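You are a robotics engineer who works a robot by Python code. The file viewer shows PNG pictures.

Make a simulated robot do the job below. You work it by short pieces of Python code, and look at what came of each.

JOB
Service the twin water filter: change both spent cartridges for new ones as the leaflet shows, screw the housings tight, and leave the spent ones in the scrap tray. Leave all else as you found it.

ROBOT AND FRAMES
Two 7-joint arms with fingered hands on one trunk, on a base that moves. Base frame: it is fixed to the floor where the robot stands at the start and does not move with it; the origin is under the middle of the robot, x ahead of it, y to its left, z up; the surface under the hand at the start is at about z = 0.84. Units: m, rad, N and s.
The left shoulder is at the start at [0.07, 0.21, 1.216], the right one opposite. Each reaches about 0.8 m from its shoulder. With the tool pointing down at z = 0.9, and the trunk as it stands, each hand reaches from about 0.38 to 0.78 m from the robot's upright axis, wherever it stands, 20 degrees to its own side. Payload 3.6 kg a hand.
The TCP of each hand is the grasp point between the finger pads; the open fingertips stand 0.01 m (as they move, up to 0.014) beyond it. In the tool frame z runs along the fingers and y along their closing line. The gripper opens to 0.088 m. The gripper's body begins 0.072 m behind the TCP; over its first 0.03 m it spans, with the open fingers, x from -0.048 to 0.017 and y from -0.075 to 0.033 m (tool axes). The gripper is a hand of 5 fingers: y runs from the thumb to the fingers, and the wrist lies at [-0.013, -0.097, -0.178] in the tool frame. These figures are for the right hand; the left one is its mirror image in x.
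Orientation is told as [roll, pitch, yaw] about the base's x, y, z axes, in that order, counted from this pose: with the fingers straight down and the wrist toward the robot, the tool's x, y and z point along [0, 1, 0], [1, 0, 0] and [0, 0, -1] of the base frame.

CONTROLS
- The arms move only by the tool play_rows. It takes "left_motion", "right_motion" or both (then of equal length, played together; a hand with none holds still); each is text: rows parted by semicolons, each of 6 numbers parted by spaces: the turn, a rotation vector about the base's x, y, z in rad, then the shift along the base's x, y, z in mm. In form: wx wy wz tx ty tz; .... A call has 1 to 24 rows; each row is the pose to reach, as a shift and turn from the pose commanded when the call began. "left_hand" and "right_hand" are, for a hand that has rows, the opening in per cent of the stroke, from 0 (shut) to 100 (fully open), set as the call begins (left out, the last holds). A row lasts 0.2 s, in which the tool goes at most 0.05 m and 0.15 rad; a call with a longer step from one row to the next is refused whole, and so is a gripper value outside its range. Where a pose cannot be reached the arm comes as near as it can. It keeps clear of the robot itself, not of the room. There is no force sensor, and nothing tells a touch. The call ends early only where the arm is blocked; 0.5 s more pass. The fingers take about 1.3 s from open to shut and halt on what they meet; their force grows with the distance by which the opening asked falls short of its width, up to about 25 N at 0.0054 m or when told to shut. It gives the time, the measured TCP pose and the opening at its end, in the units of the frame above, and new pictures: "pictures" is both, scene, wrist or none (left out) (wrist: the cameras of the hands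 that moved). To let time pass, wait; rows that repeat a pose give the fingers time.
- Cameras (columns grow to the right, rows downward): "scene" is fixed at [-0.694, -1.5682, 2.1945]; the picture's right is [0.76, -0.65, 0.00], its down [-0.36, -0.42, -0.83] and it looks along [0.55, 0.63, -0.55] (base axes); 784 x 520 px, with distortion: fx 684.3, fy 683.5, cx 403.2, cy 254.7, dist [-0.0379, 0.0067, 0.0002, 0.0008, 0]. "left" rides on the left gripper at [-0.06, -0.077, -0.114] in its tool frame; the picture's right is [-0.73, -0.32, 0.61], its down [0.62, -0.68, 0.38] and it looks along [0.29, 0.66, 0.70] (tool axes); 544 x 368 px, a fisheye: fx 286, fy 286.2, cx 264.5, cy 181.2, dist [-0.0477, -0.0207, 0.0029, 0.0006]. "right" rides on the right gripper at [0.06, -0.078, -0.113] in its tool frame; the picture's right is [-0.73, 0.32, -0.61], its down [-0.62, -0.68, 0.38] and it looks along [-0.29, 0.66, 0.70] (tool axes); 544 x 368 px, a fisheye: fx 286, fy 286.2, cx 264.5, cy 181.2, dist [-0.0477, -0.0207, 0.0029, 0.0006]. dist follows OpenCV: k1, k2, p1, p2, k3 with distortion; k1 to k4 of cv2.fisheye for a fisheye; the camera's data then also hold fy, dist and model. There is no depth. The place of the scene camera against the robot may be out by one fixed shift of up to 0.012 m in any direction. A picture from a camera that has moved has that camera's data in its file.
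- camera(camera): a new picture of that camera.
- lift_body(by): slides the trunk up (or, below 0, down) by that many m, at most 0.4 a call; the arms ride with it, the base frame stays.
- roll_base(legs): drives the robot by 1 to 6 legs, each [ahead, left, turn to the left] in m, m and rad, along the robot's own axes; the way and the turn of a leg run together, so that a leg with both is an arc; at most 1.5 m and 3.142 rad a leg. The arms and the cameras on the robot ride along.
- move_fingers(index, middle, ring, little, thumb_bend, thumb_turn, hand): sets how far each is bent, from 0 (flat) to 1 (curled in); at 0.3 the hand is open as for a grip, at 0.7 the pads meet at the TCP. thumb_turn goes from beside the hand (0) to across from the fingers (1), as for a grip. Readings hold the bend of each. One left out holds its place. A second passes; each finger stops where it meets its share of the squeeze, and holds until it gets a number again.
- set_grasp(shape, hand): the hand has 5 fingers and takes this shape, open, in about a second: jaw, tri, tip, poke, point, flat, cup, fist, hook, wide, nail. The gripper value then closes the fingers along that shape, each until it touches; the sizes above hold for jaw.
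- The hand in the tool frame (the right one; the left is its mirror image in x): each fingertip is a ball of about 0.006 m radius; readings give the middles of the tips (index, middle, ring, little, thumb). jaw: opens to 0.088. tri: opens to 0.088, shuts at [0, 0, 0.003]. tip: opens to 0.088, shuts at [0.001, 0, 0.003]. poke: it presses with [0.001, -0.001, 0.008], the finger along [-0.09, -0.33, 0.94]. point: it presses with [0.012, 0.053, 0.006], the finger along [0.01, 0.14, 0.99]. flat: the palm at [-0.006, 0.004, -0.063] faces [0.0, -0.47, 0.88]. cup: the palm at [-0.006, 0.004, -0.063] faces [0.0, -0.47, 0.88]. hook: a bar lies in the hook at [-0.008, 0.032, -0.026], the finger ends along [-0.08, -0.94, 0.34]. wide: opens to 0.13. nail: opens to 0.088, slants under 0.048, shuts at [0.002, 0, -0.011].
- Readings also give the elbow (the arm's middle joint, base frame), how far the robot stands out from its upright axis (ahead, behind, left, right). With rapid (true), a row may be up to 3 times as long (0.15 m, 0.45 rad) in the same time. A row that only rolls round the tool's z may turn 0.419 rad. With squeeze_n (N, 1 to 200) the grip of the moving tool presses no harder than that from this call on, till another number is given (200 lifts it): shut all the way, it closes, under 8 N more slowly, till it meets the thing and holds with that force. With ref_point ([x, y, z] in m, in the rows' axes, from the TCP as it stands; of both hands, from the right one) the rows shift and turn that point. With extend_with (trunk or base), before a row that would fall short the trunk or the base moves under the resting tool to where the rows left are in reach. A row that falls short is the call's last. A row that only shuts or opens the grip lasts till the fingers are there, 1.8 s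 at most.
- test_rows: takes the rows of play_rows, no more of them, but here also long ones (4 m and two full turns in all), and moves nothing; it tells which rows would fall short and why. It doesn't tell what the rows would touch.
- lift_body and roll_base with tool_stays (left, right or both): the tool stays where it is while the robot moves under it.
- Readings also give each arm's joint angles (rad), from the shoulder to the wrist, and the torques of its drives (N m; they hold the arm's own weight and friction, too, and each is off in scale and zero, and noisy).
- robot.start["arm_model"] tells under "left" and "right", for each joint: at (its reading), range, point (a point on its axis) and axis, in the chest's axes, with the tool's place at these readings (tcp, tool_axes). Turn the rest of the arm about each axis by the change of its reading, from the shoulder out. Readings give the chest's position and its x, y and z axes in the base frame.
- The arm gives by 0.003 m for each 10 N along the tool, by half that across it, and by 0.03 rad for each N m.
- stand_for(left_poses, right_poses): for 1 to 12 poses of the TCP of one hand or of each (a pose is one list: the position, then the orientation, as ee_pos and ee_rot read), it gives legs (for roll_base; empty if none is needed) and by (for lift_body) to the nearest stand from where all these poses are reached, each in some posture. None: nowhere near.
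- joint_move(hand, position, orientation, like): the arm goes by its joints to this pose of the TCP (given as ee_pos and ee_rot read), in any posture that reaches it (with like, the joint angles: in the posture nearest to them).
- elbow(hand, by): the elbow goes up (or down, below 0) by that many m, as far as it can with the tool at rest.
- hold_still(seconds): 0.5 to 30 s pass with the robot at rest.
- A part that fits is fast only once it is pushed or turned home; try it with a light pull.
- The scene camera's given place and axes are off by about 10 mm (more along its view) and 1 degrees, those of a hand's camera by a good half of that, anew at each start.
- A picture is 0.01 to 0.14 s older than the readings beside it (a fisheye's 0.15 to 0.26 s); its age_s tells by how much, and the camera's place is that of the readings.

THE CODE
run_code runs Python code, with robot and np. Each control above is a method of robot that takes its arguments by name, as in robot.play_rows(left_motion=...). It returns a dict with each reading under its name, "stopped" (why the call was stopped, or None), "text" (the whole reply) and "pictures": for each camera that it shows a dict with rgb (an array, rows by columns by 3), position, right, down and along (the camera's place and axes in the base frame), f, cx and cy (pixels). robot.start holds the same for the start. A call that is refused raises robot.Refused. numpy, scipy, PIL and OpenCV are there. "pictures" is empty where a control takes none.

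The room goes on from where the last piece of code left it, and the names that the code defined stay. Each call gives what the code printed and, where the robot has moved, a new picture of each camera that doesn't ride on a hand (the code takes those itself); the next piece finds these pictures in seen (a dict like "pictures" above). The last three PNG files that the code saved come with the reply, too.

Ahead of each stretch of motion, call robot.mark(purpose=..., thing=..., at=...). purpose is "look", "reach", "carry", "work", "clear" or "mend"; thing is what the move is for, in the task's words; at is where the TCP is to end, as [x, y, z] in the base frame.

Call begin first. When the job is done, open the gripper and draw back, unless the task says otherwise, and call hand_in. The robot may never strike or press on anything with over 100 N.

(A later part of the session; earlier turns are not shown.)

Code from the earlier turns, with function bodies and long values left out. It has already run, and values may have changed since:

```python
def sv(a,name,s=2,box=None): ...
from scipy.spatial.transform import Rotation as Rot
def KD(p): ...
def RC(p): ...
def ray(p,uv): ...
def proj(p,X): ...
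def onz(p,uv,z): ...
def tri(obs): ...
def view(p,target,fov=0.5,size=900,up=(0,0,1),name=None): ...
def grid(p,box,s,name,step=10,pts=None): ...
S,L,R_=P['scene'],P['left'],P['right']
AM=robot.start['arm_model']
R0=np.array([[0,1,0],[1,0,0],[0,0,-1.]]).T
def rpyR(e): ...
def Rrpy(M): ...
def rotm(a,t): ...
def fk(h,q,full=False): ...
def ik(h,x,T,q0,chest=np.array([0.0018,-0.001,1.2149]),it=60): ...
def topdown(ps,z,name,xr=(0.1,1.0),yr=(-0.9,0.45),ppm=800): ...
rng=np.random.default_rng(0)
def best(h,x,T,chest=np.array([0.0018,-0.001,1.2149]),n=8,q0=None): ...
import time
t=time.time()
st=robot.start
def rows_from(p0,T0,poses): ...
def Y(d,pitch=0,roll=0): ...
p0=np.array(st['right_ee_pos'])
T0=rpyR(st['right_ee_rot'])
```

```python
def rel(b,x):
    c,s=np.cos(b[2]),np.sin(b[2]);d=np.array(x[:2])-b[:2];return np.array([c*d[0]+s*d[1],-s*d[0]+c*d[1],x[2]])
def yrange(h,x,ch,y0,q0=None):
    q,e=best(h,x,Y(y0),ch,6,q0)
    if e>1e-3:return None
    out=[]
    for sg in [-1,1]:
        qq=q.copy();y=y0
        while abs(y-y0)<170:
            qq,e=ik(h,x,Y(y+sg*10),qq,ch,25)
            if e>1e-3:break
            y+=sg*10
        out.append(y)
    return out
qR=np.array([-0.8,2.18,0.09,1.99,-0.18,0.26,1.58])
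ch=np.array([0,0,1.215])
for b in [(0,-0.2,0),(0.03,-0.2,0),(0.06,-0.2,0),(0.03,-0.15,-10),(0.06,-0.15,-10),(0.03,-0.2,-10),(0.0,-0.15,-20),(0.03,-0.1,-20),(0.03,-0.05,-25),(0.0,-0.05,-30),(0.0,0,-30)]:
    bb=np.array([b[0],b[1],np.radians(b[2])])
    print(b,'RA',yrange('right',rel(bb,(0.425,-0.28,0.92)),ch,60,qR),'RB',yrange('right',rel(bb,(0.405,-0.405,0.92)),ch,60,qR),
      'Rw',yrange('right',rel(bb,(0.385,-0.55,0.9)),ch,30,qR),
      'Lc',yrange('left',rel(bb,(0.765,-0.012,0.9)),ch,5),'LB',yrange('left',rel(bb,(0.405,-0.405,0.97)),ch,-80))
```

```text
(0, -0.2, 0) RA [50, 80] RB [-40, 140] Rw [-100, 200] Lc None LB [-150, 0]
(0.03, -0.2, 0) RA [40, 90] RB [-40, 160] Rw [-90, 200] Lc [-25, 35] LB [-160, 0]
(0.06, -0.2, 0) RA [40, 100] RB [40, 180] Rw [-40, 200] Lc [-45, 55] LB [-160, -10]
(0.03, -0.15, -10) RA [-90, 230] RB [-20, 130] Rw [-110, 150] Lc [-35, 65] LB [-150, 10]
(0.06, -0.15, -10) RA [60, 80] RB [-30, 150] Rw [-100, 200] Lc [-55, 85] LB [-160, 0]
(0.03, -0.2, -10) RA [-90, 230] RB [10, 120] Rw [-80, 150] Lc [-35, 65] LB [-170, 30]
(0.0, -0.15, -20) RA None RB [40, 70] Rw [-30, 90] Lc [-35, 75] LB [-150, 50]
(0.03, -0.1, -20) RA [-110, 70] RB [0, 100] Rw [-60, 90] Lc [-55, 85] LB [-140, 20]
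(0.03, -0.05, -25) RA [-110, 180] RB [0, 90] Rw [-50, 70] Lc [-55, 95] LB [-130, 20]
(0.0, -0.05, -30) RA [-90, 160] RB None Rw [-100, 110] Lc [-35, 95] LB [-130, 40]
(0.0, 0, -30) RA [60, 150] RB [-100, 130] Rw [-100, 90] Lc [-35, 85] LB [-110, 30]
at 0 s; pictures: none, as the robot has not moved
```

```python
for dz in [0,-0.06,0.06]:
  ch=np.array([0,0,1.215+dz])
  for b in [(0,0,0),(0.04,0,0),(0.07,0,0),(0.0,0,15),(0.03,-0.03,15),(0.0,-0.05,25),(0.0,-0.1,30),(0.03,-0.1,25),(0.05,-0.1,20)]:
    bb=np.array([b[0],b[1],np.radians(b[2])])
    print(dz,b,'RA',yrange('right',rel(bb,(0.425,-0.28,0.92)),ch,40,qR),'RB',yrange('right',rel(bb,(0.405,-0.405,0.92)),ch,40,qR),
      'Rw',yrange('right',rel(bb,(0.385,-0.55,0.9)),ch,0,qR),
      'Rc',yrange('right',rel(bb,(0.765,-0.012,0.9)),ch,15-b[2],qR),'Rt',yrange('right',rel(bb,(0.45,-0.11,0.91)),ch,50,qR))
```

```text
0 (0, 0, 0) RA [-100, 160] RB [-130, 210] Rw [-150, 80] Rc None Rt [30, 80]
0 (0.04, 0, 0) RA [-80, 210] RB [-130, 210] Rw [-170, 90] Rc None Rt [30, 100]
0 (0.07, 0, 0) RA [10, 210] RB [-110, 210] Rw [-170, 80] Rc [-25, 45] Rt [30, 110]
0 (0.0, 0, 15) RA [-100, 210] RB [-130, 210] Rw [-170, 80] Rc [-30, 20] Rt [-40, 140]
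0 (0.03, -0.03, 15) RA [0, 210] RB [-120, 210] Rw [-170, 170] Rc [-10, 40] Rt [-20, 140]
0 (0.0, -0.05, 25) RA [-10, 210] RB [-130, 210] Rw [-170, 170] Rc [-60, 0] Rt [-60, 170]
0 (0.0, -0.1, 30) RA [10, 210] RB [-40, 210] Rw [-170, 170] Rc [-55, 25] Rt [-50, 160]
0 (0.03, -0.1, 25) RA [20, 210] RB [-20, 210] Rw [-160, 170] Rc [-60, 40] Rt [-20, 150]
0 (0.05, -0.1, 20) RA [40, 210] RB [0, 210] Rw [-150, 170] Rc [-55, 45] Rt [10, 130]
-0.06 (0, 0, 0) RA [-90, 170] RB [-130, 210] Rw [-170, 80] Rc None Rt [0, 110]
-0.06 (0.04, 0, 0) RA [0, 200] RB [-130, 210] Rw [-170, 90] Rc [-5, 25] Rt [0, 130]
-0.06 (0.07, 0, 0) RA [20, 210] RB [-130, 210] Rw [-170, 100] Rc [-35, 55] Rt [0, 140]
-0.06 (0.0, 0, 15) RA [-10, 210] RB [-130, 210] Rw [-170, 70] Rc None Rt [-60, 170]
-0.06 (0.03, -0.03, 15) RA [20, 210] RB [-30, 210] Rw [-170, 170] Rc [-50, 50] Rt [20, 180]
-0.06 (0.0, -0.05, 25) RA [10, 210] RB [-40, 210] Rw [-170, 170] Rc [-70, 40] Rt [10, 190]
-0.06 (0.0, -0.1, 30) RA [20, 210] RB [-20, 210] Rw [-170, 170] Rc [-25, 35] Rt [10, 190]
-0.06 (0.03, -0.1, 25) RA [40, 210] RB [0, 210] Rw [-170, 170] Rc [-70, 50] Rt [30, 180]
-0.06 (0.05, -0.1, 20) RA None RB [10, 210] Rw [-170, 170] Rc [-65, 15] Rt [40, 160]
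0.06 (0, 0, 0) RA [-30, 100] RB [-120, 90] Rw [-110, 90] Rc None Rt [30, 220]
0.06 (0.04, 0, 0) RA [-30, 120] RB [-70, 130] Rw [-160, 100] Rc None Rt [-120, 70]
0.06 (0.07, 0, 0) RA [-30, 150] RB [-60, 210] Rw [-140, 110] Rc [-5, 15] Rt [-120, 70]
0.06 (0.0, 0, 15) RA [-60, 210] RB [-130, 120] Rw [-140, 70] Rc None Rt [10, 60]
0.06 (0.03, -0.03, 15) RA [-40, 210] RB [-110, 120] Rw [-170, 100] Rc [-30, 20] Rt [40, 70]
0.06 (0.0, -0.05, 25) RA [-50, 180] RB [-130, 210] Rw [-170, 170] Rc [-40, 10] Rt [0, 110]
0.06 (0.0, -0.1, 30) RA [-50, 190] RB [-110, 210] Rw [-170, 170] Rc [-45, -5] Rt [10, 100]
0.06 (0.03, -0.1, 25) RA [-10, 210] RB [-100, 210] Rw [-160, 170] Rc [-50, 30] Rt [40, 70]
0.06 (0.05, -0.1, 20) RA [0, 200] RB [-50, 210] Rw [-150, 170] Rc [-5, 35] Rt [-50, 220]
at 0 s; pictures: none, as the robot has not moved
```

```python
grid(L,(220,120,420,300),6,'a.png')
grid(S,(300,180,480,300),6,'b.png')
grid(S,(0,340,400,520),3,'c.png',step=20)
for uv in [(0,503),(100,469),(200,436),(300,403)]: print(onz(S,uv,0))
```

```text
[-0.802   0.6434  0.    ]
[-0.4481  0.5543  0.    ]
[-0.0638  0.4512  0.    ]
[0.3583 0.3369 0.    ]
at 0 s; pictures: a.png, b.png, c.png
```

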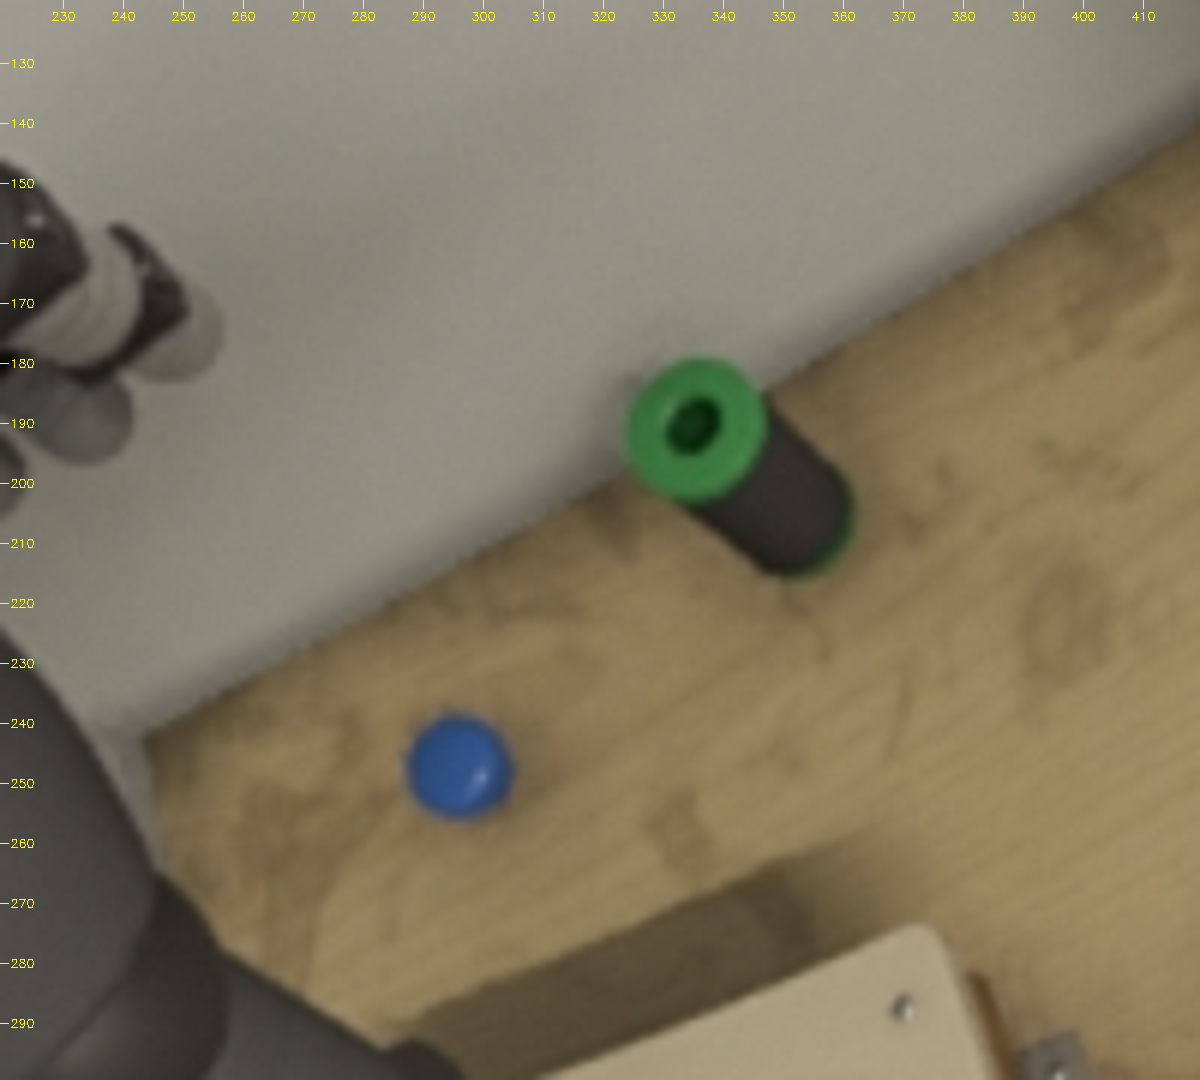

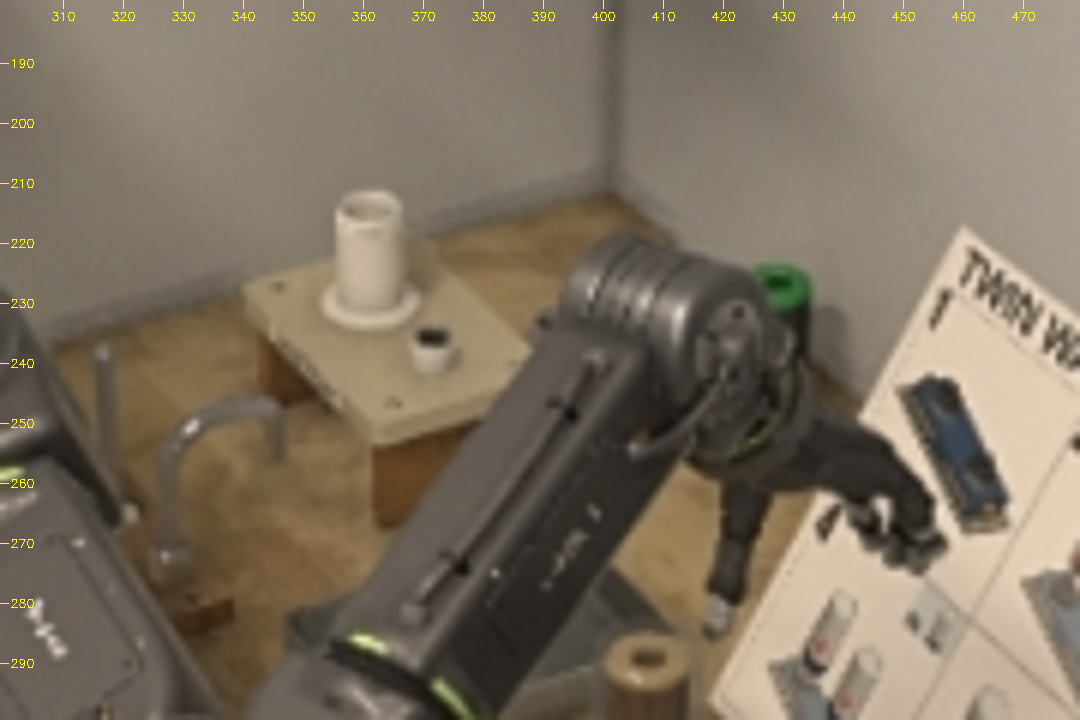

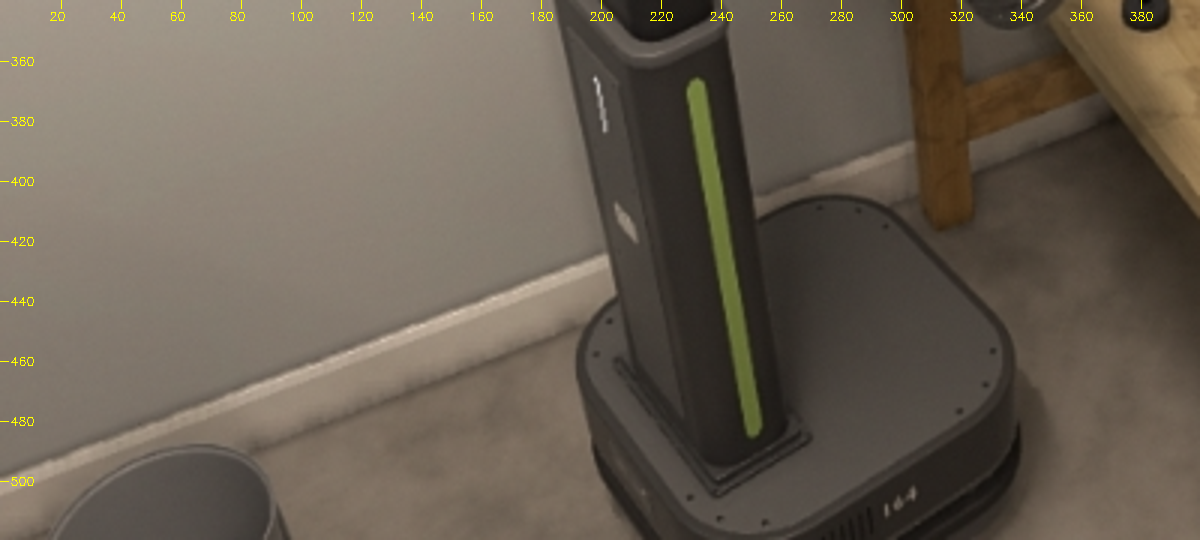

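```python
for uv in [(100,484),(190,449),(370,381)]: print(onz(S,uv,0))
for uv in [(244,243),(300,213),(360,178),(410,147)]: print(onz(L,uv,0.83))
print('carbon bottom',onz(L,(351.5,204.5),0.832),[onz(L,(335.3,190.7),z) for z in (0.90,0.91,0.92)])
def G(yaw,tau=0,pitch=0): # lean tau about the closing line
    return rotm([0,0,1],np.radians(yaw))@rotm([0,1,0],np.radians(pitch))@rotm([1,0,0],np.radians(tau))@R0
HP=np.array([[x,y,z] for x in(-0.048,0.015) for y,z in[(0.043,0.0 if x>0 else -0.012),(0.052,-0.03),(0.04,-0.07),(-0.075,-0.1)]]+[[0,-0.043,0.008],[-0.025,0.043,0.008],[0.085,-0.078,-0.113]])
n=np.array([np.cos(-0.175),np.sin(-0.175),0])
for b,dz in [((0,0,0),0),((0,0,0),-0.08),((0.05,-0.03,0),0),((0.05,-0.03,0),-0.06)]:
  print(b,dz);ch=np.array([b[0],b[1],1.215+dz])
  for tau in [-45,-30,-15,0,15,30,45]:
    s=''
    for yaw in range(-80,101,20):
        T=G(yaw,tau);q,e=best('right',(0.765,-0.012,0.897),T,ch,5,qR)
        s+=' %d:%s(%d)'%(yaw,'ok' if e<1e-3 else '%d'%(e*1000),((HP@T.T)@n).max()*1000)
    print(tau,s)
```

```text
[-0.4753  0.4829  0.    ]
[-0.1273  0.4148  0.    ]
[0.6759 0.2436 0.    ]
[0.8592 0.263  0.83  ]
[0.8292 0.0973 0.83  ]
[ 0.8029 -0.0553  0.83  ]
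[ 0.7811 -0.1797  0.83  ]
carbon bottom [ 0.7654 -0.0091  0.832 ] [array([ 0.7729, -0.0067,  0.9   ]), array([ 0.7665, -0.0082,  0.91  ]), array([ 0.7602, -0.0097,  0.92  ])]
(0, 0, 0) 0
-45  -80:202(104) -60:174(71) -40:149(64) -20:132(56) 0:77(53) 20:52(51) 40:26(47) 60:1(38) 80:6(25) 100:30(20)
-30  -80:168(95) -60:149(62) -40:122(59) -20:90(56) 0:72(55) 20:53(58) 40:22(54) 60:20(48) 80:33(35) 100:54(18)
-15  -80:138(77) -60:112(50) -40:96(56) -20:80(55) 0:67(57) 20:46(64) 40:44(62) 60:44(55) 80:65(43) 100:88(44)
0  -80:150(53) -60:97(44) -40:70(52) -20:54(53) 0:41(59) 20:41(69) 40:52(70) 60:65(62) 80:96(48) 100:131(70)
15  -80:87(28) -60:59(38) -40:39(48) -20:34(52) 0:42(60) 20:45(72) 40:87(75) 60:108(74) 80:122(72) 100:172(93)
30  -80:61(26) -60:28(37) -40:13(44) -20:82(50) 0:50(61) 20:60(73) 40:82(84) 60:135(85) 80:172(91) 100:182(111)
45  -80:37(24) -60:8(35) -40:ok(42) -20:3(49) 0:35(60) 20:77(76) 40:112(89) 60:142(92) 80:185(104) 100:213(124)
(0, 0, 0) -0.08
-45  -80:191(104) -60:257(71) -40:133(64) -20:115(56) 0:160(53) 20:36(51) 40:ok(47) 60:1(38) 80:ok(25) 100:14(20)
-30  -80:156(95) -60:137(62) -40:114(59) -20:98(56) 0:59(55) 20:30(58) 40:7(54) 60:4(48) 80:22(35) 100:49(18)
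-15  -80:130(77) -60:102(50) -40:93(56) -20:70(55) 0:42(57) 20:28(64) 40:24(62) 60:35(55) 80:57(43) 100:74(44)
0  -80:101(53) -60:76(44) -40:61(52) -20:33(53) 0:36(59) 20:29(69) 40:51(70) 60:73(62) 80:87(48) 100:109(70)
15  -80:127(28) -60:52(38) -40:27(48) -20:14(52) 0:19(60) 20:41(72) 40:57(75) 60:95(74) 80:123(72) 100:144(93)
30  -80:47(26) -60:12(37) -40:ok(44) -20:3(50) 0:15(61) 20:47(73) 40:79(84) 60:113(85) 80:143(91) 100:167(111)
45  -80:25(24) -60:11(35) -40:ok(42) -20:ok(49) 0:12(60) 20:54(76) 40:102(89) 60:136(92) 80:165(104) 100:192(124)
(0.05, -0.03, 0) 0
-45  -80:240(104) -60:166(71) -40:138(64) -20:141(56) 0:53(53) 20:19(51) 40:29(47) 60:ok(38) 80:ok(25) 100:ok(20)
-30  -80:149(95) -60:258(62) -40:99(59) -20:102(56) 0:52(55) 20:26(58) 40:ok(54) 60:ok(48) 80:ok(35) 100:18(18)
-15  -80:113(77) -60:95(50) -40:72(56) -20:55(55) 0:25(57) 20:5(64) 40:ok(62) 60:8(55) 80:23(43) 100:60(44)
0  -80:85(53) -60:72(44) -40:107(52) -20:21(53) 0:6(59) 20:5(69) 40:16(70) 60:34(62) 80:56(48) 100:85(70)
15  -80:54(28) -60:39(38) -40:7(48) -20:ok(52) 0:ok(60) 20:12(72) 40:35(75) 60:59(74) 80:100(72) 100:107(93)
30  -80:26(26) -60:ok(37) -40:ok(44) -20:ok(50) 0:ok(61) 20:194(73) 40:51(84) 60:91(85) 80:128(91) 100:143(111)
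45  -80:10(24) -60:23(35) -40:ok(42) -20:ok(49) 0:ok(60) 20:39(76) 40:80(89) 60:104(92) 80:151(104) 100:177(124)
(0.05, -0.03, 0) -0.06
-45  -80:177(104) -60:177(71) -40:134(64) -20:78(56) 0:43(53) 20:8(51) 40:ok(47) 60:170(38) 80:ok(25) 100:ok(20)
-30  -80:142(95) -60:116(62) -40:86(59) -20:76(56) 0:55(55) 20:ok(58) 40:ok(54) 60:22(48) 80:ok(35) 100:5(18)
-15  -80:106(77) -60:93(50) -40:55(56) -20:41(55) 0:15(57) 20:ok(64) 40:ok(62) 60:ok(55) 80:19(43) 100:108(44)
0  -80:78(53) -60:56(44) -40:33(52) -20:10(53) 0:ok(59) 20:ok(69) 40:5(70) 60:25(62) 80:47(48) 100:70(70)
15  -80:56(28) -60:33(38) -40:ok(48) -20:ok(52) 0:ok(60) 20:ok(72) 40:29(75) 60:48(74) 80:77(72) 100:124(93)
30  -80:17(26) -60:ok(37) -40:ok(44) -20:ok(50) 0:7(61) 20:8(73) 40:45(84) 60:90(85) 80:103(91) 100:132(111)
45  -80:ok(24) -60:49(35) -40:ok(42) -20:33(49) 0:ok(60) 20:23(76) 40:64(89) 60:101(92) 80:135(104) 100:163(124)
at 0 s; pictures: none, as the robot has not moved
```

```python
def test(poses,h='right'):
    p0=np.array(st[h+'_ee_pos']);T0=rpyR(st[h+'_ee_rot'])
    r=robot.test_rows(**{h+'_motion':rows_from(p0,T0,poses)});return r['text'].split('\n')[0][:330]
for sh in [(0.07,-0.05,0),(0.05,-0.03,0)]:
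    sh=np.array(sh);A_=np.array([0.425,-0.28,0.92])-sh;B_=np.array([0.405,-0.405,0.92])-sh;up=np.array([0,0,0.1])
    print(sh)
    print('A+',test([(A_+up,Y(20))]+[(A_,Y(y)) for y in range(20,190,20)]))
    print('A-',test([(A_+up,Y(40))]+[(A_,Y(y)) for y in range(40,-60,-10)]))
    print('B+',test([(B_+up,Y(0))]+[(B_,Y(y)) for y in range(0,190,20)]))
    print('B-',test([(B_+up,Y(20))]+[(B_,Y(y)) for y in range(20,-80,-10)]))
    print('tray',test([(A_+up,Y(60)),(np.array([0.45,-0.11,1.0])-sh,Y(70)),(np.array([0.45,-0.11,0.9])-sh,Y(70))]))
    C_=np.array([0.765,-0.01,0.897])-sh
    for tau in [-30,-40]:
      print('carb',tau,test([(A_+up,Y(60)),(np.array([0.52,-0.1,1.0])-sh,G(70,-15)),(C_+[-0.1,0,0.05],G(70,tau)),(C_,G(70,tau))]))
      print('seatB',tau,test([(B_+up,G(50,tau)),(B_+up,G(70,tau)),(B_,G(70,tau))]))
    print('park',test([(B_+up,Y(60)),(np.array([0.28,-0.45,1.0])-sh,Y(60)),(np.array([0.28,-0.45,0.9])-sh,Y(60))]))
```

```text
[ 0.07 -0.05  0.  ]
A+ right hand would fall short: row 1, 2, 3, 10 (row 1: joint 4 at its end (1 is at the shoulder); short by 0.105 m and 0.14 rad; another posture of the arm reaches the last pose; with extend_with the robot looks for a place from which the rows are in reach)
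A- right hand would fall short: row 1, 5, 6, 7, 8, 9, 10, 11 (row 1: joint 4 at its end (1 is at the shoulder); short by 0.023 m and 0.052 rad; the last pose is in reach with the trunk moved by 0.15 m; with extend_with the robot looks for a place from which the rows are in reach)
B+ right hand would fall short: row 1, 2, 11 (row 1: joint 4 at its end (1 is at the shoulder); short by 0.021 m and 0.0 rad; another posture of the arm reaches the last pose; with extend_with the robot looks for a place from which the rows are in reach)
B- right hand would fall short: row 7, 8, 9, 10, 11 (row 7: joint 4 at its end (1 is at the shoulder); short by 0.003 m and 0.192 rad; another posture of the arm reaches the last pose; with extend_with the robot looks for a place from which the rows are in reach)
tray right hand would fall short: row 3 (row 3: joint 1, 2 at its end (1 is at the shoulder); short by 0.019 m and 0.0 rad; another posture of the arm reaches the last pose; with extend_with the robot looks for a place from which the rows are in reach)
carb -30 right hand would fall short: row 3, 4 (row 3: joint 1, 2 at its end (1 is at the shoulder); short by 0.152 m and 0.227 rad; another posture of the arm reaches the last pose; with extend_with the robot looks for a place from which the rows are in reach)
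seatB -30 right hand would fall short: row 1, 2 (row 1: joint 4 at its end (1 is at the shoulder); short by 0.036 m and 0.209 rad; another posture of the arm reaches the last pose; with extend_with the robot looks for a place from which the rows are in reach)
carb -40 right hand would fall short: row 3, 4 (row 3: joint 1, 2 at its end (1 is at the shoulder); short by 0.153 m and 0.401 rad; another posture of the arm reaches the last pose; with extend_with the robot looks for a place from which the rows are in reach)
seatB -40 right hand would fall short: row 1, 2 (row 1: joint 4 at its end (1 is at the shoulder); short by 0.066 m and 0.454 rad; another posture of the arm reaches the last pose; with extend_with the robot looks for a place from which the rows are in reach)
park right hand would fall short: row 2 (row 2: joint 1, 6 at its end (1 is at the shoulder); short by 0.022 m and 0.0 rad; another posture of the arm reaches the last pose; with extend_with the robot looks for a place from which the rows are in reach)
[ 0.05 -0.03  0.  ]
A+ right hand would fall short: row 1, 10 (row 1: joint 4 at its end (1 is at the shoulder); short by 0.042 m and 0.052 rad; another posture of the arm reaches the last pose; with extend_with the robot looks for a place from which the rows are in reach)
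A- right hand would fall short: row 8 (row 8: joint 4 at its end (1 is at the shoulder); short by 0.002 m and 0.175 rad; another posture of the arm reaches the last pose; with extend_with the robot looks for a place from which the rows are in reach)
B+ right hand would fall short: row 11 (row 11: joint 6, 7 at its end (1 is at the shoulder); short by 0.002 m and 1.222 rad; another posture of the arm reaches the last pose; with extend_with the robot looks for a place from which the rows are in reach)
B- every row is in reach
tray right hand would fall short: row 3 (row 3: joint 1, 2 at its end (1 is at the shoulder); short by 0.004 m and 0.0 rad; another posture of the arm reaches the last pose; with extend_with the robot looks for a place from which the rows are in reach)
carb -30 right hand would fall short: row 3, 4 (row 3: joint 1, 2 at its end (1 is at the shoulder); short by 0.139 m and 0.209 rad; another posture of the arm reaches the last pose; with extend_with the robot looks for a place from which the rows are in reach)
seatB -30 every row is in reach
carb -40 right hand would fall short: row 3, 4 (row 3: joint 1, 2 at its end (1 is at the shoulder); short by 0.14 m and 0.367 rad; another posture of the arm reaches the last pose; with extend_with the robot looks for a place from which the rows are in reach)
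seatB -40 right hand would fall short: row 1 (row 1: joint 4 at its end (1 is at the shoulder); short by 0.034 m and 0.244 rad; another posture of the arm reaches the last pose; with extend_with the robot looks for a place from which the rows are in reach)
park right hand would fall short: row 2 (row 2: joint 1, 6 at its end (1 is at the shoulder); short by 0.015 m and 0.0 rad; another posture of the arm reaches the last pose; with extend_with the robot looks for a place from which the rows are in reach)
at 0 s; pictures: scene
```

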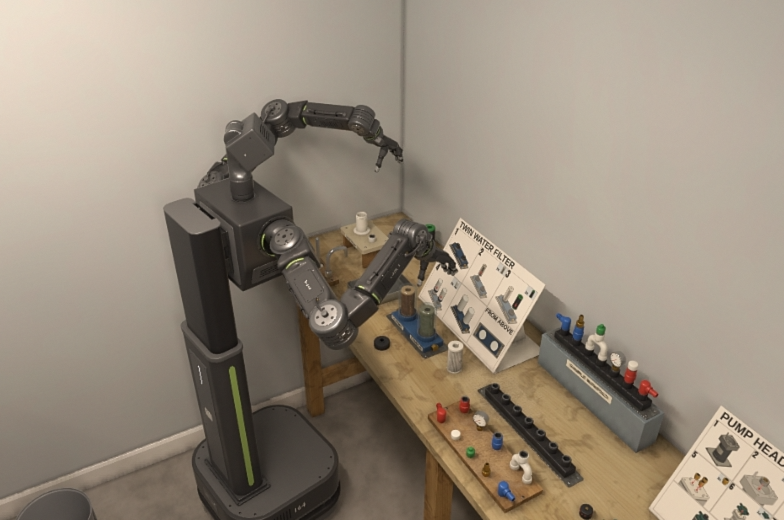

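```python
HPL=HP*[-1,1,1]
def tl(poses): 
    t=test(poses,'left');return 'ok' if 'every' in t else t[t.find('row'):t.find('rad')+3].replace('(1 is at the shoulder)','')
for sh in [(0,0,0),(0.04,-0.06,0),(0.04,-0.11,0)]:
  sh=np.array(sh);C_=np.array([0.765,-0.01,0.897])-sh;B_=np.array([0.405,-0.405,0.92])-sh
  print(sh)
  for tau in [30,40,-30,-40]:
    for yaw in ([-90,-70,-55] if tau>0 else [20,40]):
        T=G(yaw,tau)
        print(' C',tau,yaw,int(((HPL@T.T)@n).max()*1000),tl([(C_+[-0.1,0,0.15],G(yaw/2,tau/2)),(C_+[0,0,0.05],T),(C_,T)]))
    for yaw in ([-140,-120,-100] if tau>0 else [-40,-20]):
        T=G(yaw,tau)
        print(' B',tau,yaw,tl([(np.array([0.55,-0.1,1.05])-sh,G(-70 if tau>0 else 20,tau)),(B_+[0,0,0.08],T),(B_,T)]))
```

```text
[0 0 0]
 C 30 -90 42 row 2, 3 (row 2: the arm is stretched; short by 0.038 m and 0.227 rad
 C 30 -70 52 row 2, 3 (row 2: the arm is stretched; short by 0.02 m and 0.087 rad
 C 30 -55 55 row 2, 3 (row 2: the arm is stretched; short by 0.018 m and 0.07 rad
 B 30 -140 row 2, 3 (row 2: joint 2 at its end ; short by 0.068 m and 0.244 rad
 B 30 -120 row 2, 3 (row 2: joint 2 at its end ; short by 0.063 m and 0.157 rad
 B 30 -100 row 2, 3 (row 2: joint 2 at its end ; short by 0.079 m and 0.122 rad
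 C 40 -90 36 row 2, 3 (row 2: the arm is stretched; short by 0.015 m and 0.087 rad
 C 40 -70 46 row 3 (row 3: the arm is stretched; short by 0.037 m and 0.0 rad
 C 40 -55 50 row 3 (row 3: the arm is stretched; short by 0.043 m and 0.0 rad
 B 40 -140 row 2, 3 (row 2: joint 2 at its end ; short by 0.043 m and 0.157 rad
 B 40 -120 row 2, 3 (row 2: joint 2 at its end ; short by 0.047 m and 0.122 rad
 B 40 -100 row 2, 3 (row 2: joint 2 at its end ; short by 0.075 m and 0.105 rad
 C -30 20 44 row 3 (row 3: the arm is stretched; short by 0.05 m and 0.0 rad
 C -30 40 37 row 2, 3 (row 2: the arm is stretched; short by 0.003 m and 0.017 rad
 B -30 -40 row 2, 3 (row 2: joint 2 at its end ; short by 0.047 m and 0.157 rad
 B -30 -20 row 2, 3 (row 2: joint 2 at its end ; short by 0.06 m and 0.122 rad
 C -40 20 42 row 3 (row 3: the arm is stretched; short by 0.017 m and 0.0 rad
 C -40 40 36 ok
 B -40 -40 row 2, 3 (row 2: joint 2 at its end ; short by 0.027 m and 0.087 rad
 B -40 -20 row 2, 3 (row 2: joint 2 at its end ; short by 0.03 m and 0.052 rad
[ 0.04 -0.06  0.  ]
 C 30 -90 42 ok
 C 30 -70 52 ok
 C 30 -55 55 ok
 B 30 -140 row 3 (row 3: the arm would meet the robot's body; short by 0.015 m and 0.0 rad
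 B 30 -120 ok
 B 30 -100 row 2, 3 (row 2: joint 2 at its end ; short by 0.004 m and 0.0 rad
 C 40 -90 36 ok
 C 40 -70 46 ok
 C 40 -55 50 ok
 B 40 -140 row 2 (row 2: the arm would meet the robot's body; short by 0.043 m and 0.157 rad
 B 40 -120 ok
 B 40 -100 row 2, 3 (row 2: the arm would meet the robot's body; short by 0.003 m and 0.0 rad
 C -30 20 44 ok
 C -30 40 37 ok
 B -30 -40 ok
 B -30 -20 ok
 C -40 20 42 ok
 C -40 40 36 ok
 B -40 -40 ok
 B -40 -20 ok
[ 0.04 -0.11  0.  ]
 C 30 -90 42 ok
 C 30 -70 52 ok
 C 30 -55 55 ok
 B 30 -140 ok
 B 30 -120 ok
 B 30 -100 ok
 C 40 -90 36 ok
 C 40 -70 46 ok
 C 40 -55 50 ok
 B 40 -140 ok
 B 40 -120 ok
 B 40 -100 ok
 C -30 20 44 ok
 C -30 40 37 ok
 B -30 -40 ok
 B -30 -20 ok
 C -40 20 42 ok
 C -40 40 36 ok
 B -40 -40 ok
 B -40 -20 ok
at 0 s; pictures: scene
```

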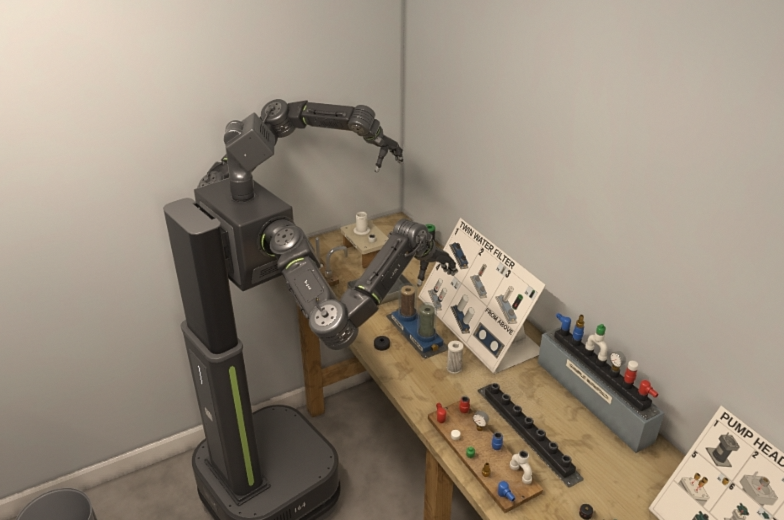

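```python
def tr(poses): 
    t=test(poses,'right');return 'ok' if 'every' in t else t[t.find('row'):t.find('rad')+3].replace('(1 is at the shoulder)','')
for sh in [(0,0,0),(0.04,-0.08,0)]:
  sh=np.array(sh);print(sh)
  A_=np.array([0.425,-0.28,0.92])-sh;B_=np.array([0.405,-0.405,0.92])-sh
  for nm,Pp in [('P1',(0.29,-0.44,0.9)),('P2',(0.27,-0.56,0.9))]:
    Pp=np.array(Pp)-sh
    for y in [0,40,70,100]:
        print(nm,y,tr([(B_,Y(40)),(B_,Y(100)),(B_+[0,0,0.1],Y(100)),(Pp+[0,0,0.11],Y(y)),(Pp,Y(y))]))
  for y in [60,90,120]:
    print('liftA',y,tr([(A_,Y(30)),(A_,Y(y)),(A_+[0,0,0.11],Y(y))]))
  print('A range',tr([(A_,Y(40))]+[(A_,Y(y)) for y in range(60,180,20)]),'|',tr([(A_,Y(40))]+[(A_,Y(y)) for y in range(20,-80,-20)]))
  for y in [50,80]:
    print('tray',y,tr([(A_,Y(y)),(A_+[0,0,0.06],Y(y)),(np.array([0.44,-0.12,0.97])-sh,Y(y)),(np.array([0.41,-0.115,0.9])-sh,Y(y)),(np.array([0.49,-0.125,0.9])-sh,Y(y))]))
```

```text
[0 0 0]
P1 0 ok
P1 40 row 4 (row 4: joint 6 at its end ; short by 0.096 m and 0.838 rad
P1 70 ok
P1 100 ok
P2 0 ok
P2 40 ok
P2 70 ok
P2 100 row 4 (row 4: joint 5, 6 at its end ; short by 0.022 m and 0.0 rad
liftA 60 ok
liftA 90 ok
liftA 120 ok
A range ok | ok
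tray 50 ok
tray 80 row 5 (row 5: joint 1, 2, 5 at its end ; short by 0.041 m and 0.0 rad
[ 0.04 -0.08  0.  ]
P1 0 row 4, 5 (row 4: joint 4 at its end ; short by 0.036 m and 0.524 rad
P1 40 ok
P1 70 ok
P1 100 row 4, 5 (row 4: joint 1, 6 at its end ; short by 0.078 m and 0.0 rad
P2 0 ok
P2 40 ok
P2 70 row 4, 5 (row 4: joint 1, 6 at its end ; short by 0.155 m and 0.384 rad
P2 100 row 4, 5 (row 4: joint 6 at its end ; short by 0.183 m and 0.0 rad
liftA 60 ok
liftA 90 ok
liftA 120 ok
A range ok | row 5, 6 (row 5: joint 1, 2, 6 at its end ; short by 0.001 m and 0.052 rad
tray 50 row 4, 5 (row 4: joint 1, 2 at its end ; short by 0.062 m and 0.0 rad
tray 80 row 4, 5 (row 4: joint 1, 2 at its end ; short by 0.052 m and 0.0 rad
at 0 s; pictures: scene
```

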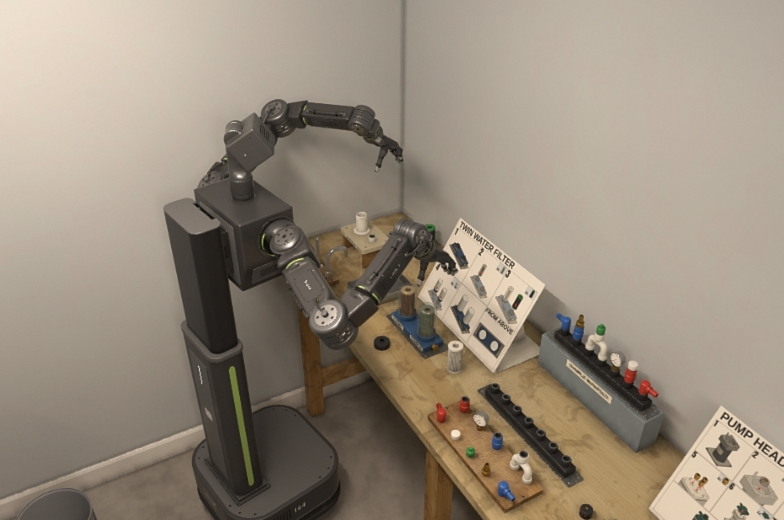

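```python
from scipy.spatial.transform import Slerp
from scipy.interpolate import PchipInterpolator
import pickle
CMD={h:(np.array(st[h+'_ee_pos']),rpyR(st[h+'_ee_rot'])) for h in('left','right')}
LOG=[];VIEWS={}
def path(h,wps,v=0.04,w=0.13,nmin=2,ease=True):
    p0,T0=CMD[h];ps=np.array([p0]+[np.array(p,float) for p,T in wps]);Ts=[T0]+[T for p,T in wps]
    d=[max(np.linalg.norm(ps[i+1]-ps[i])/v,Rot.from_matrix(Ts[i+1]@Ts[i].T).magnitude()/w,1e-3) for i in range(len(wps))]
    s=np.r_[0,np.cumsum(d)];sl=Slerp(s,Rot.from_matrix(np.array(Ts)));f=PchipInterpolator(s,ps)
    n=max(nmin,int(np.ceil(s[-1]))+(1 if ease else 0))
    while True:
        wt=np.ones(n)
        if ease and n>2: wt[0]=0.6;wt[-1]=0.45
        u=np.minimum(np.cumsum(wt)/wt.sum()*s[-1],s[-1])
        out=list(zip(f(u),sl(u).as_matrix()));al=[(p0,T0)]+out
        if all(np.linalg.norm(al[i+1][0]-al[i][0])<0.049 and Rot.from_matrix(al[i+1][1]@al[i][1].T).magnitude()<max(0.147,w*1.1) for i in range(n)): return out
        n+=1
def show(r,h):
    global last;last=r;LOG.append(r)
    p=np.array(r[h+'_ee_pos']);T=rpyR(r[h+'_ee_rot'])
    print('t',r['time'],'stopped',r['stopped'],'pos',p,'rpy',np.degrees(r[h+'_ee_rot']).round(1),'w',r[h+'_grip_width'])
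    print('  err mm',((p-CMD[h][0])*1000).round(1),'deg',np.degrees(Rot.from_matrix(T@CMD[h][1].T).as_rotvec()).round(1),'chest z',r['chest position'][2],'elbow',r[h+'_elbow'])
    print('  q',r[h+'_joint angles'],'tq',r[h+'_joint torques'])
    print('  tips',r[h+'_fingertips'])
def play(h,poses,grip=None,sq=None,check=True,**kw):
    assert len(poses)<=24,len(poses)
    rows=rows_from(*CMD[h],poses)
    if check:
        t=robot.test_rows(**{h+'_motion':rows})['text']
        if 'every row' not in t: raise RuntimeError(t)
    a={h+'_motion':rows,**kw}
    if grip is not None:a[h+'_hand']=grip
    if sq is not None:a['squeeze_n']=sq
    r=robot.play_rows(**a);CMD[h]=poses[-1];show(r,h)
    if r['stopped']: print(r['text']);raise RuntimeError('stopped')
    return r
def go(h,wps,grip=None,sq=None,v=0.04,w=0.13,nmin=2,**kw): return play(h,path(h,wps,v,w,nmin),grip,sq,**kw)
def snap(name,c='right',s=2,f=None):
    p=robot.camera(camera=c)['pictures'][c];VIEWS[name]=p;p['r']=last
    if f: sv(p['rgb'],f,s)
    return p
VIEWS['r0']=R_;R_['r']=st;VIEWS['l0']=L;L['r']=st
robot.mark(purpose='reach',thing='right housing',at=[0.405,-0.405,0.92])
r=robot.set_grasp(shape='tri',hand='right');show(r,'right')
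go('right',[((0.40,-0.41,1.02),Y(-45))])
p=snap('r1',f='a.png')
```

```text
t 0.9 stopped None pos [ 0.3484 -0.4686  1.1384] rpy [ 0.2  0.2 -0.1] w 0.0863
  err mm [-0.3  0.1  0.1] deg [0. 0. 0.] chest z 1.2149 elbow [-0.0067, -0.5057, 1.1792]
  q [-1.134, 1.196, 1.63, 2.136, 1.564, -1.414, 0.192] tq [2.1, 5.21, 6.11, -0.06, -0.14, 0.56, 0.07]
  tips [[0.0068, 0.0491, 0.0023], [-0.0073, 0.0499, 0.0033], [-0.0215, -0.0071, -0.0433], [-0.0307, -0.0072, -0.0464], [0.0002, -0.0495, 0.0013]]
Traceback (most recent call last):
  File "code14", line 46, in <module>
    go('right',[((0.40,-0.41,1.02),Y(-45))])
    ~~^^^^^^^^^^^^^^^^^^^^^^^^^^^^^^^^^^^^^^
  File "code14", line 38, in go
    def go(h,wps,grip=None,sq=None,v=0.04,w=0.13,nmin=2,**kw): return play(h,path(h,wps,v,w,nmin),grip,sq,**kw)
                                                                      ~~~~^^^^^^^^^^^^^^^^^^^^^^^^^^^^^^^^^^^^^
  File "code14", line 31, in play
    if 'every row' not in t: raise RuntimeError(t)
                             ^^^^^^^^^^^^^^^^^^^^^
RuntimeError: right hand would fall short: row 6, 7, 8 (row 6: joint 1, 6 at its end (1 is at the shoulder); short by 0.009 m and 0.07 rad; another posture of the arm reaches the last pose; with extend_with the robot looks for a place from which the rows are in reach)
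right fingertips at the last pose, as now bent (base frame): [[0.438, -0.439, 1.019], [0.429, -0.449, 1.018], [0.379, -0.419, 1.064], [0.372, -0.426, 1.069], [0.363, -0.374, 1.02]]
at 1 s; pictures: scene
```

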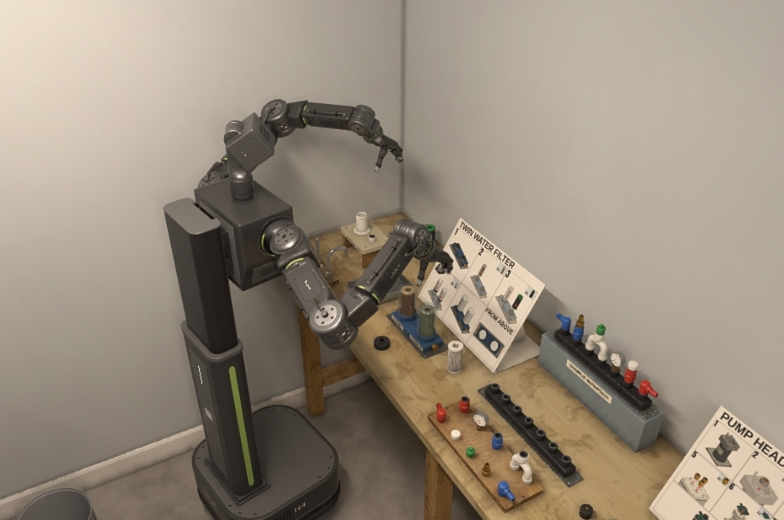

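```python
go('right',[((0.402,-0.41,1.0),Y(-35))])
p=snap('r1',f='a.png')
```

```text
t 3.4 stopped None pos [ 0.4    -0.4083  0.9998] rpy [ -0.5  -0.1 -35. ] w 0.0863
  err mm [-2.   1.7 -0.2] deg [-0.5  0.2 -0. ] chest z 1.2188 elbow [0.0643, -0.5142, 1.1853]
  q [-0.819, 1.417, 0.724, 2.339, 0.799, -1.398, 1.325] tq [5.17, 7.47, 6.22, 1.21, -0.56, 0.11, 0.12]
  tips [[0.0068, 0.0491, 0.0023], [-0.0073, 0.0499, 0.0033], [-0.0215, -0.0059, -0.0473], [-0.0305, -0.007, -0.052], [0.0002, -0.0495, 0.0013]]
at 3 s; pictures: scene, a.png
```

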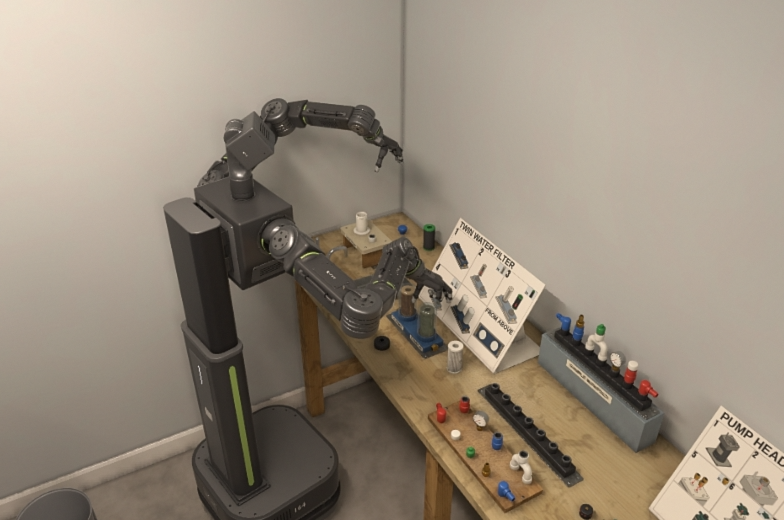

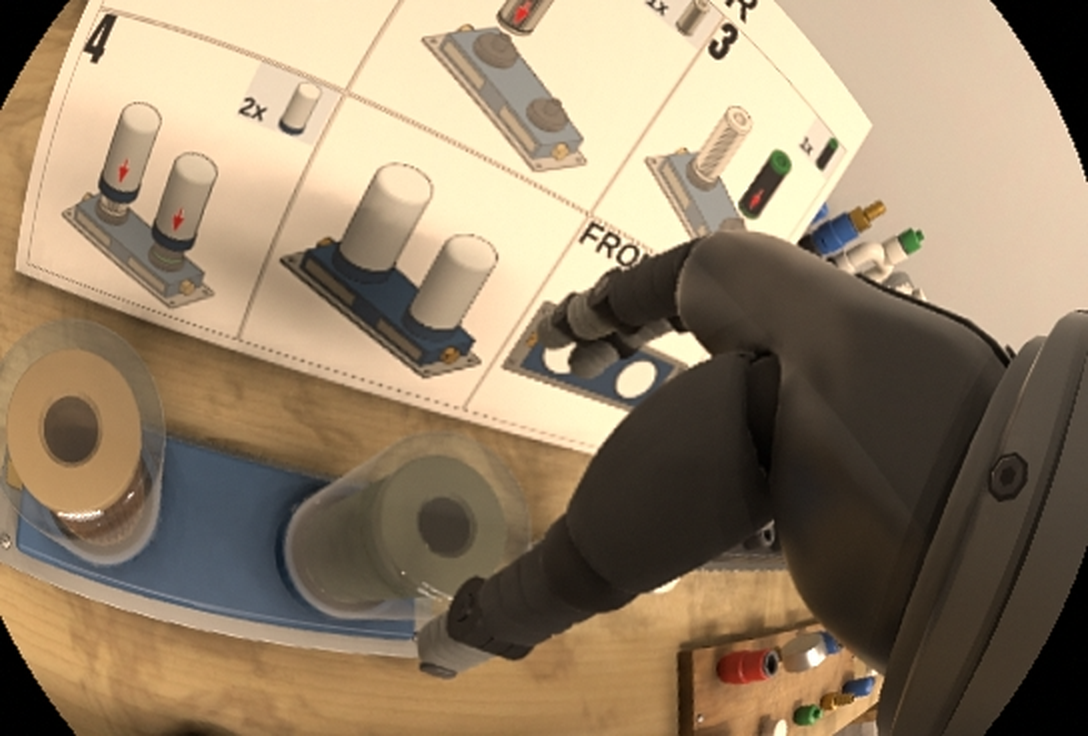

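```python
def toolpose(p,h='right'):
    r=p['r'];return np.array(r[h+'_ee_pos']),rpyR(r[h+'_ee_rot'])
def circ(c,r,n=40,T=np.eye(3)):
    a=np.linspace(0,2*np.pi,n,endpoint=False);return np.array(c)+(np.c_[r*np.cos(a),r*np.sin(a),0*a])@T.T
for k in ['r0','r1']:
    x,T=toolpose(VIEWS[k]);print(T.T@(VIEWS[k]['position']-x),(RC(VIEWS[k])@T).round(4).tolist())
p=VIEWS['r1'];x,T=toolpose(p)
pts=[]
for tp in p['r']['right_fingertips']:
    c=x+T@np.array(tp);d=c-p['position'];d/=np.linalg.norm(d);u=np.cross(d,[0,0,1]);u/=np.linalg.norm(u)
    pts+=list(circ(c,0.006,24,np.c_[u,np.cross(d,u),d]))+[c]
grid(p,(180,130,360,345),5,'a.png',pts=np.array(pts))
grid(p,(0,140,280,340),4.5,'b.png')
view(p,(0.6,-0.45,0.97),1.3,1100,name='c.png')
print(tri([(VIEWS['r0'],(74.6,129.3)),(p,(35.3,215))]),tri([(VIEWS['r0'],(133,203.8)),(p,(221.7,262))]))
```

```text
[ 0.0599 -0.0771 -0.1139] [[-0.724, 0.3225, -0.6098], [-0.6258, -0.6787, 0.3842], [-0.2899, 0.6599, 0.6933]]
[ 0.0598 -0.0765 -0.1161] [[-0.7268, 0.3253, -0.6049], [-0.6236, -0.6816, 0.3828], [-0.2877, 0.6555, 0.6982]]
(array([ 0.4131, -0.2905,  0.9634]), [0.0007, 0.0007]) (array([ 0.3925, -0.4025,  0.9664]), [0.0001, 0.0001])
at 3 s; pictures: a.png, b.png, c.png
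```

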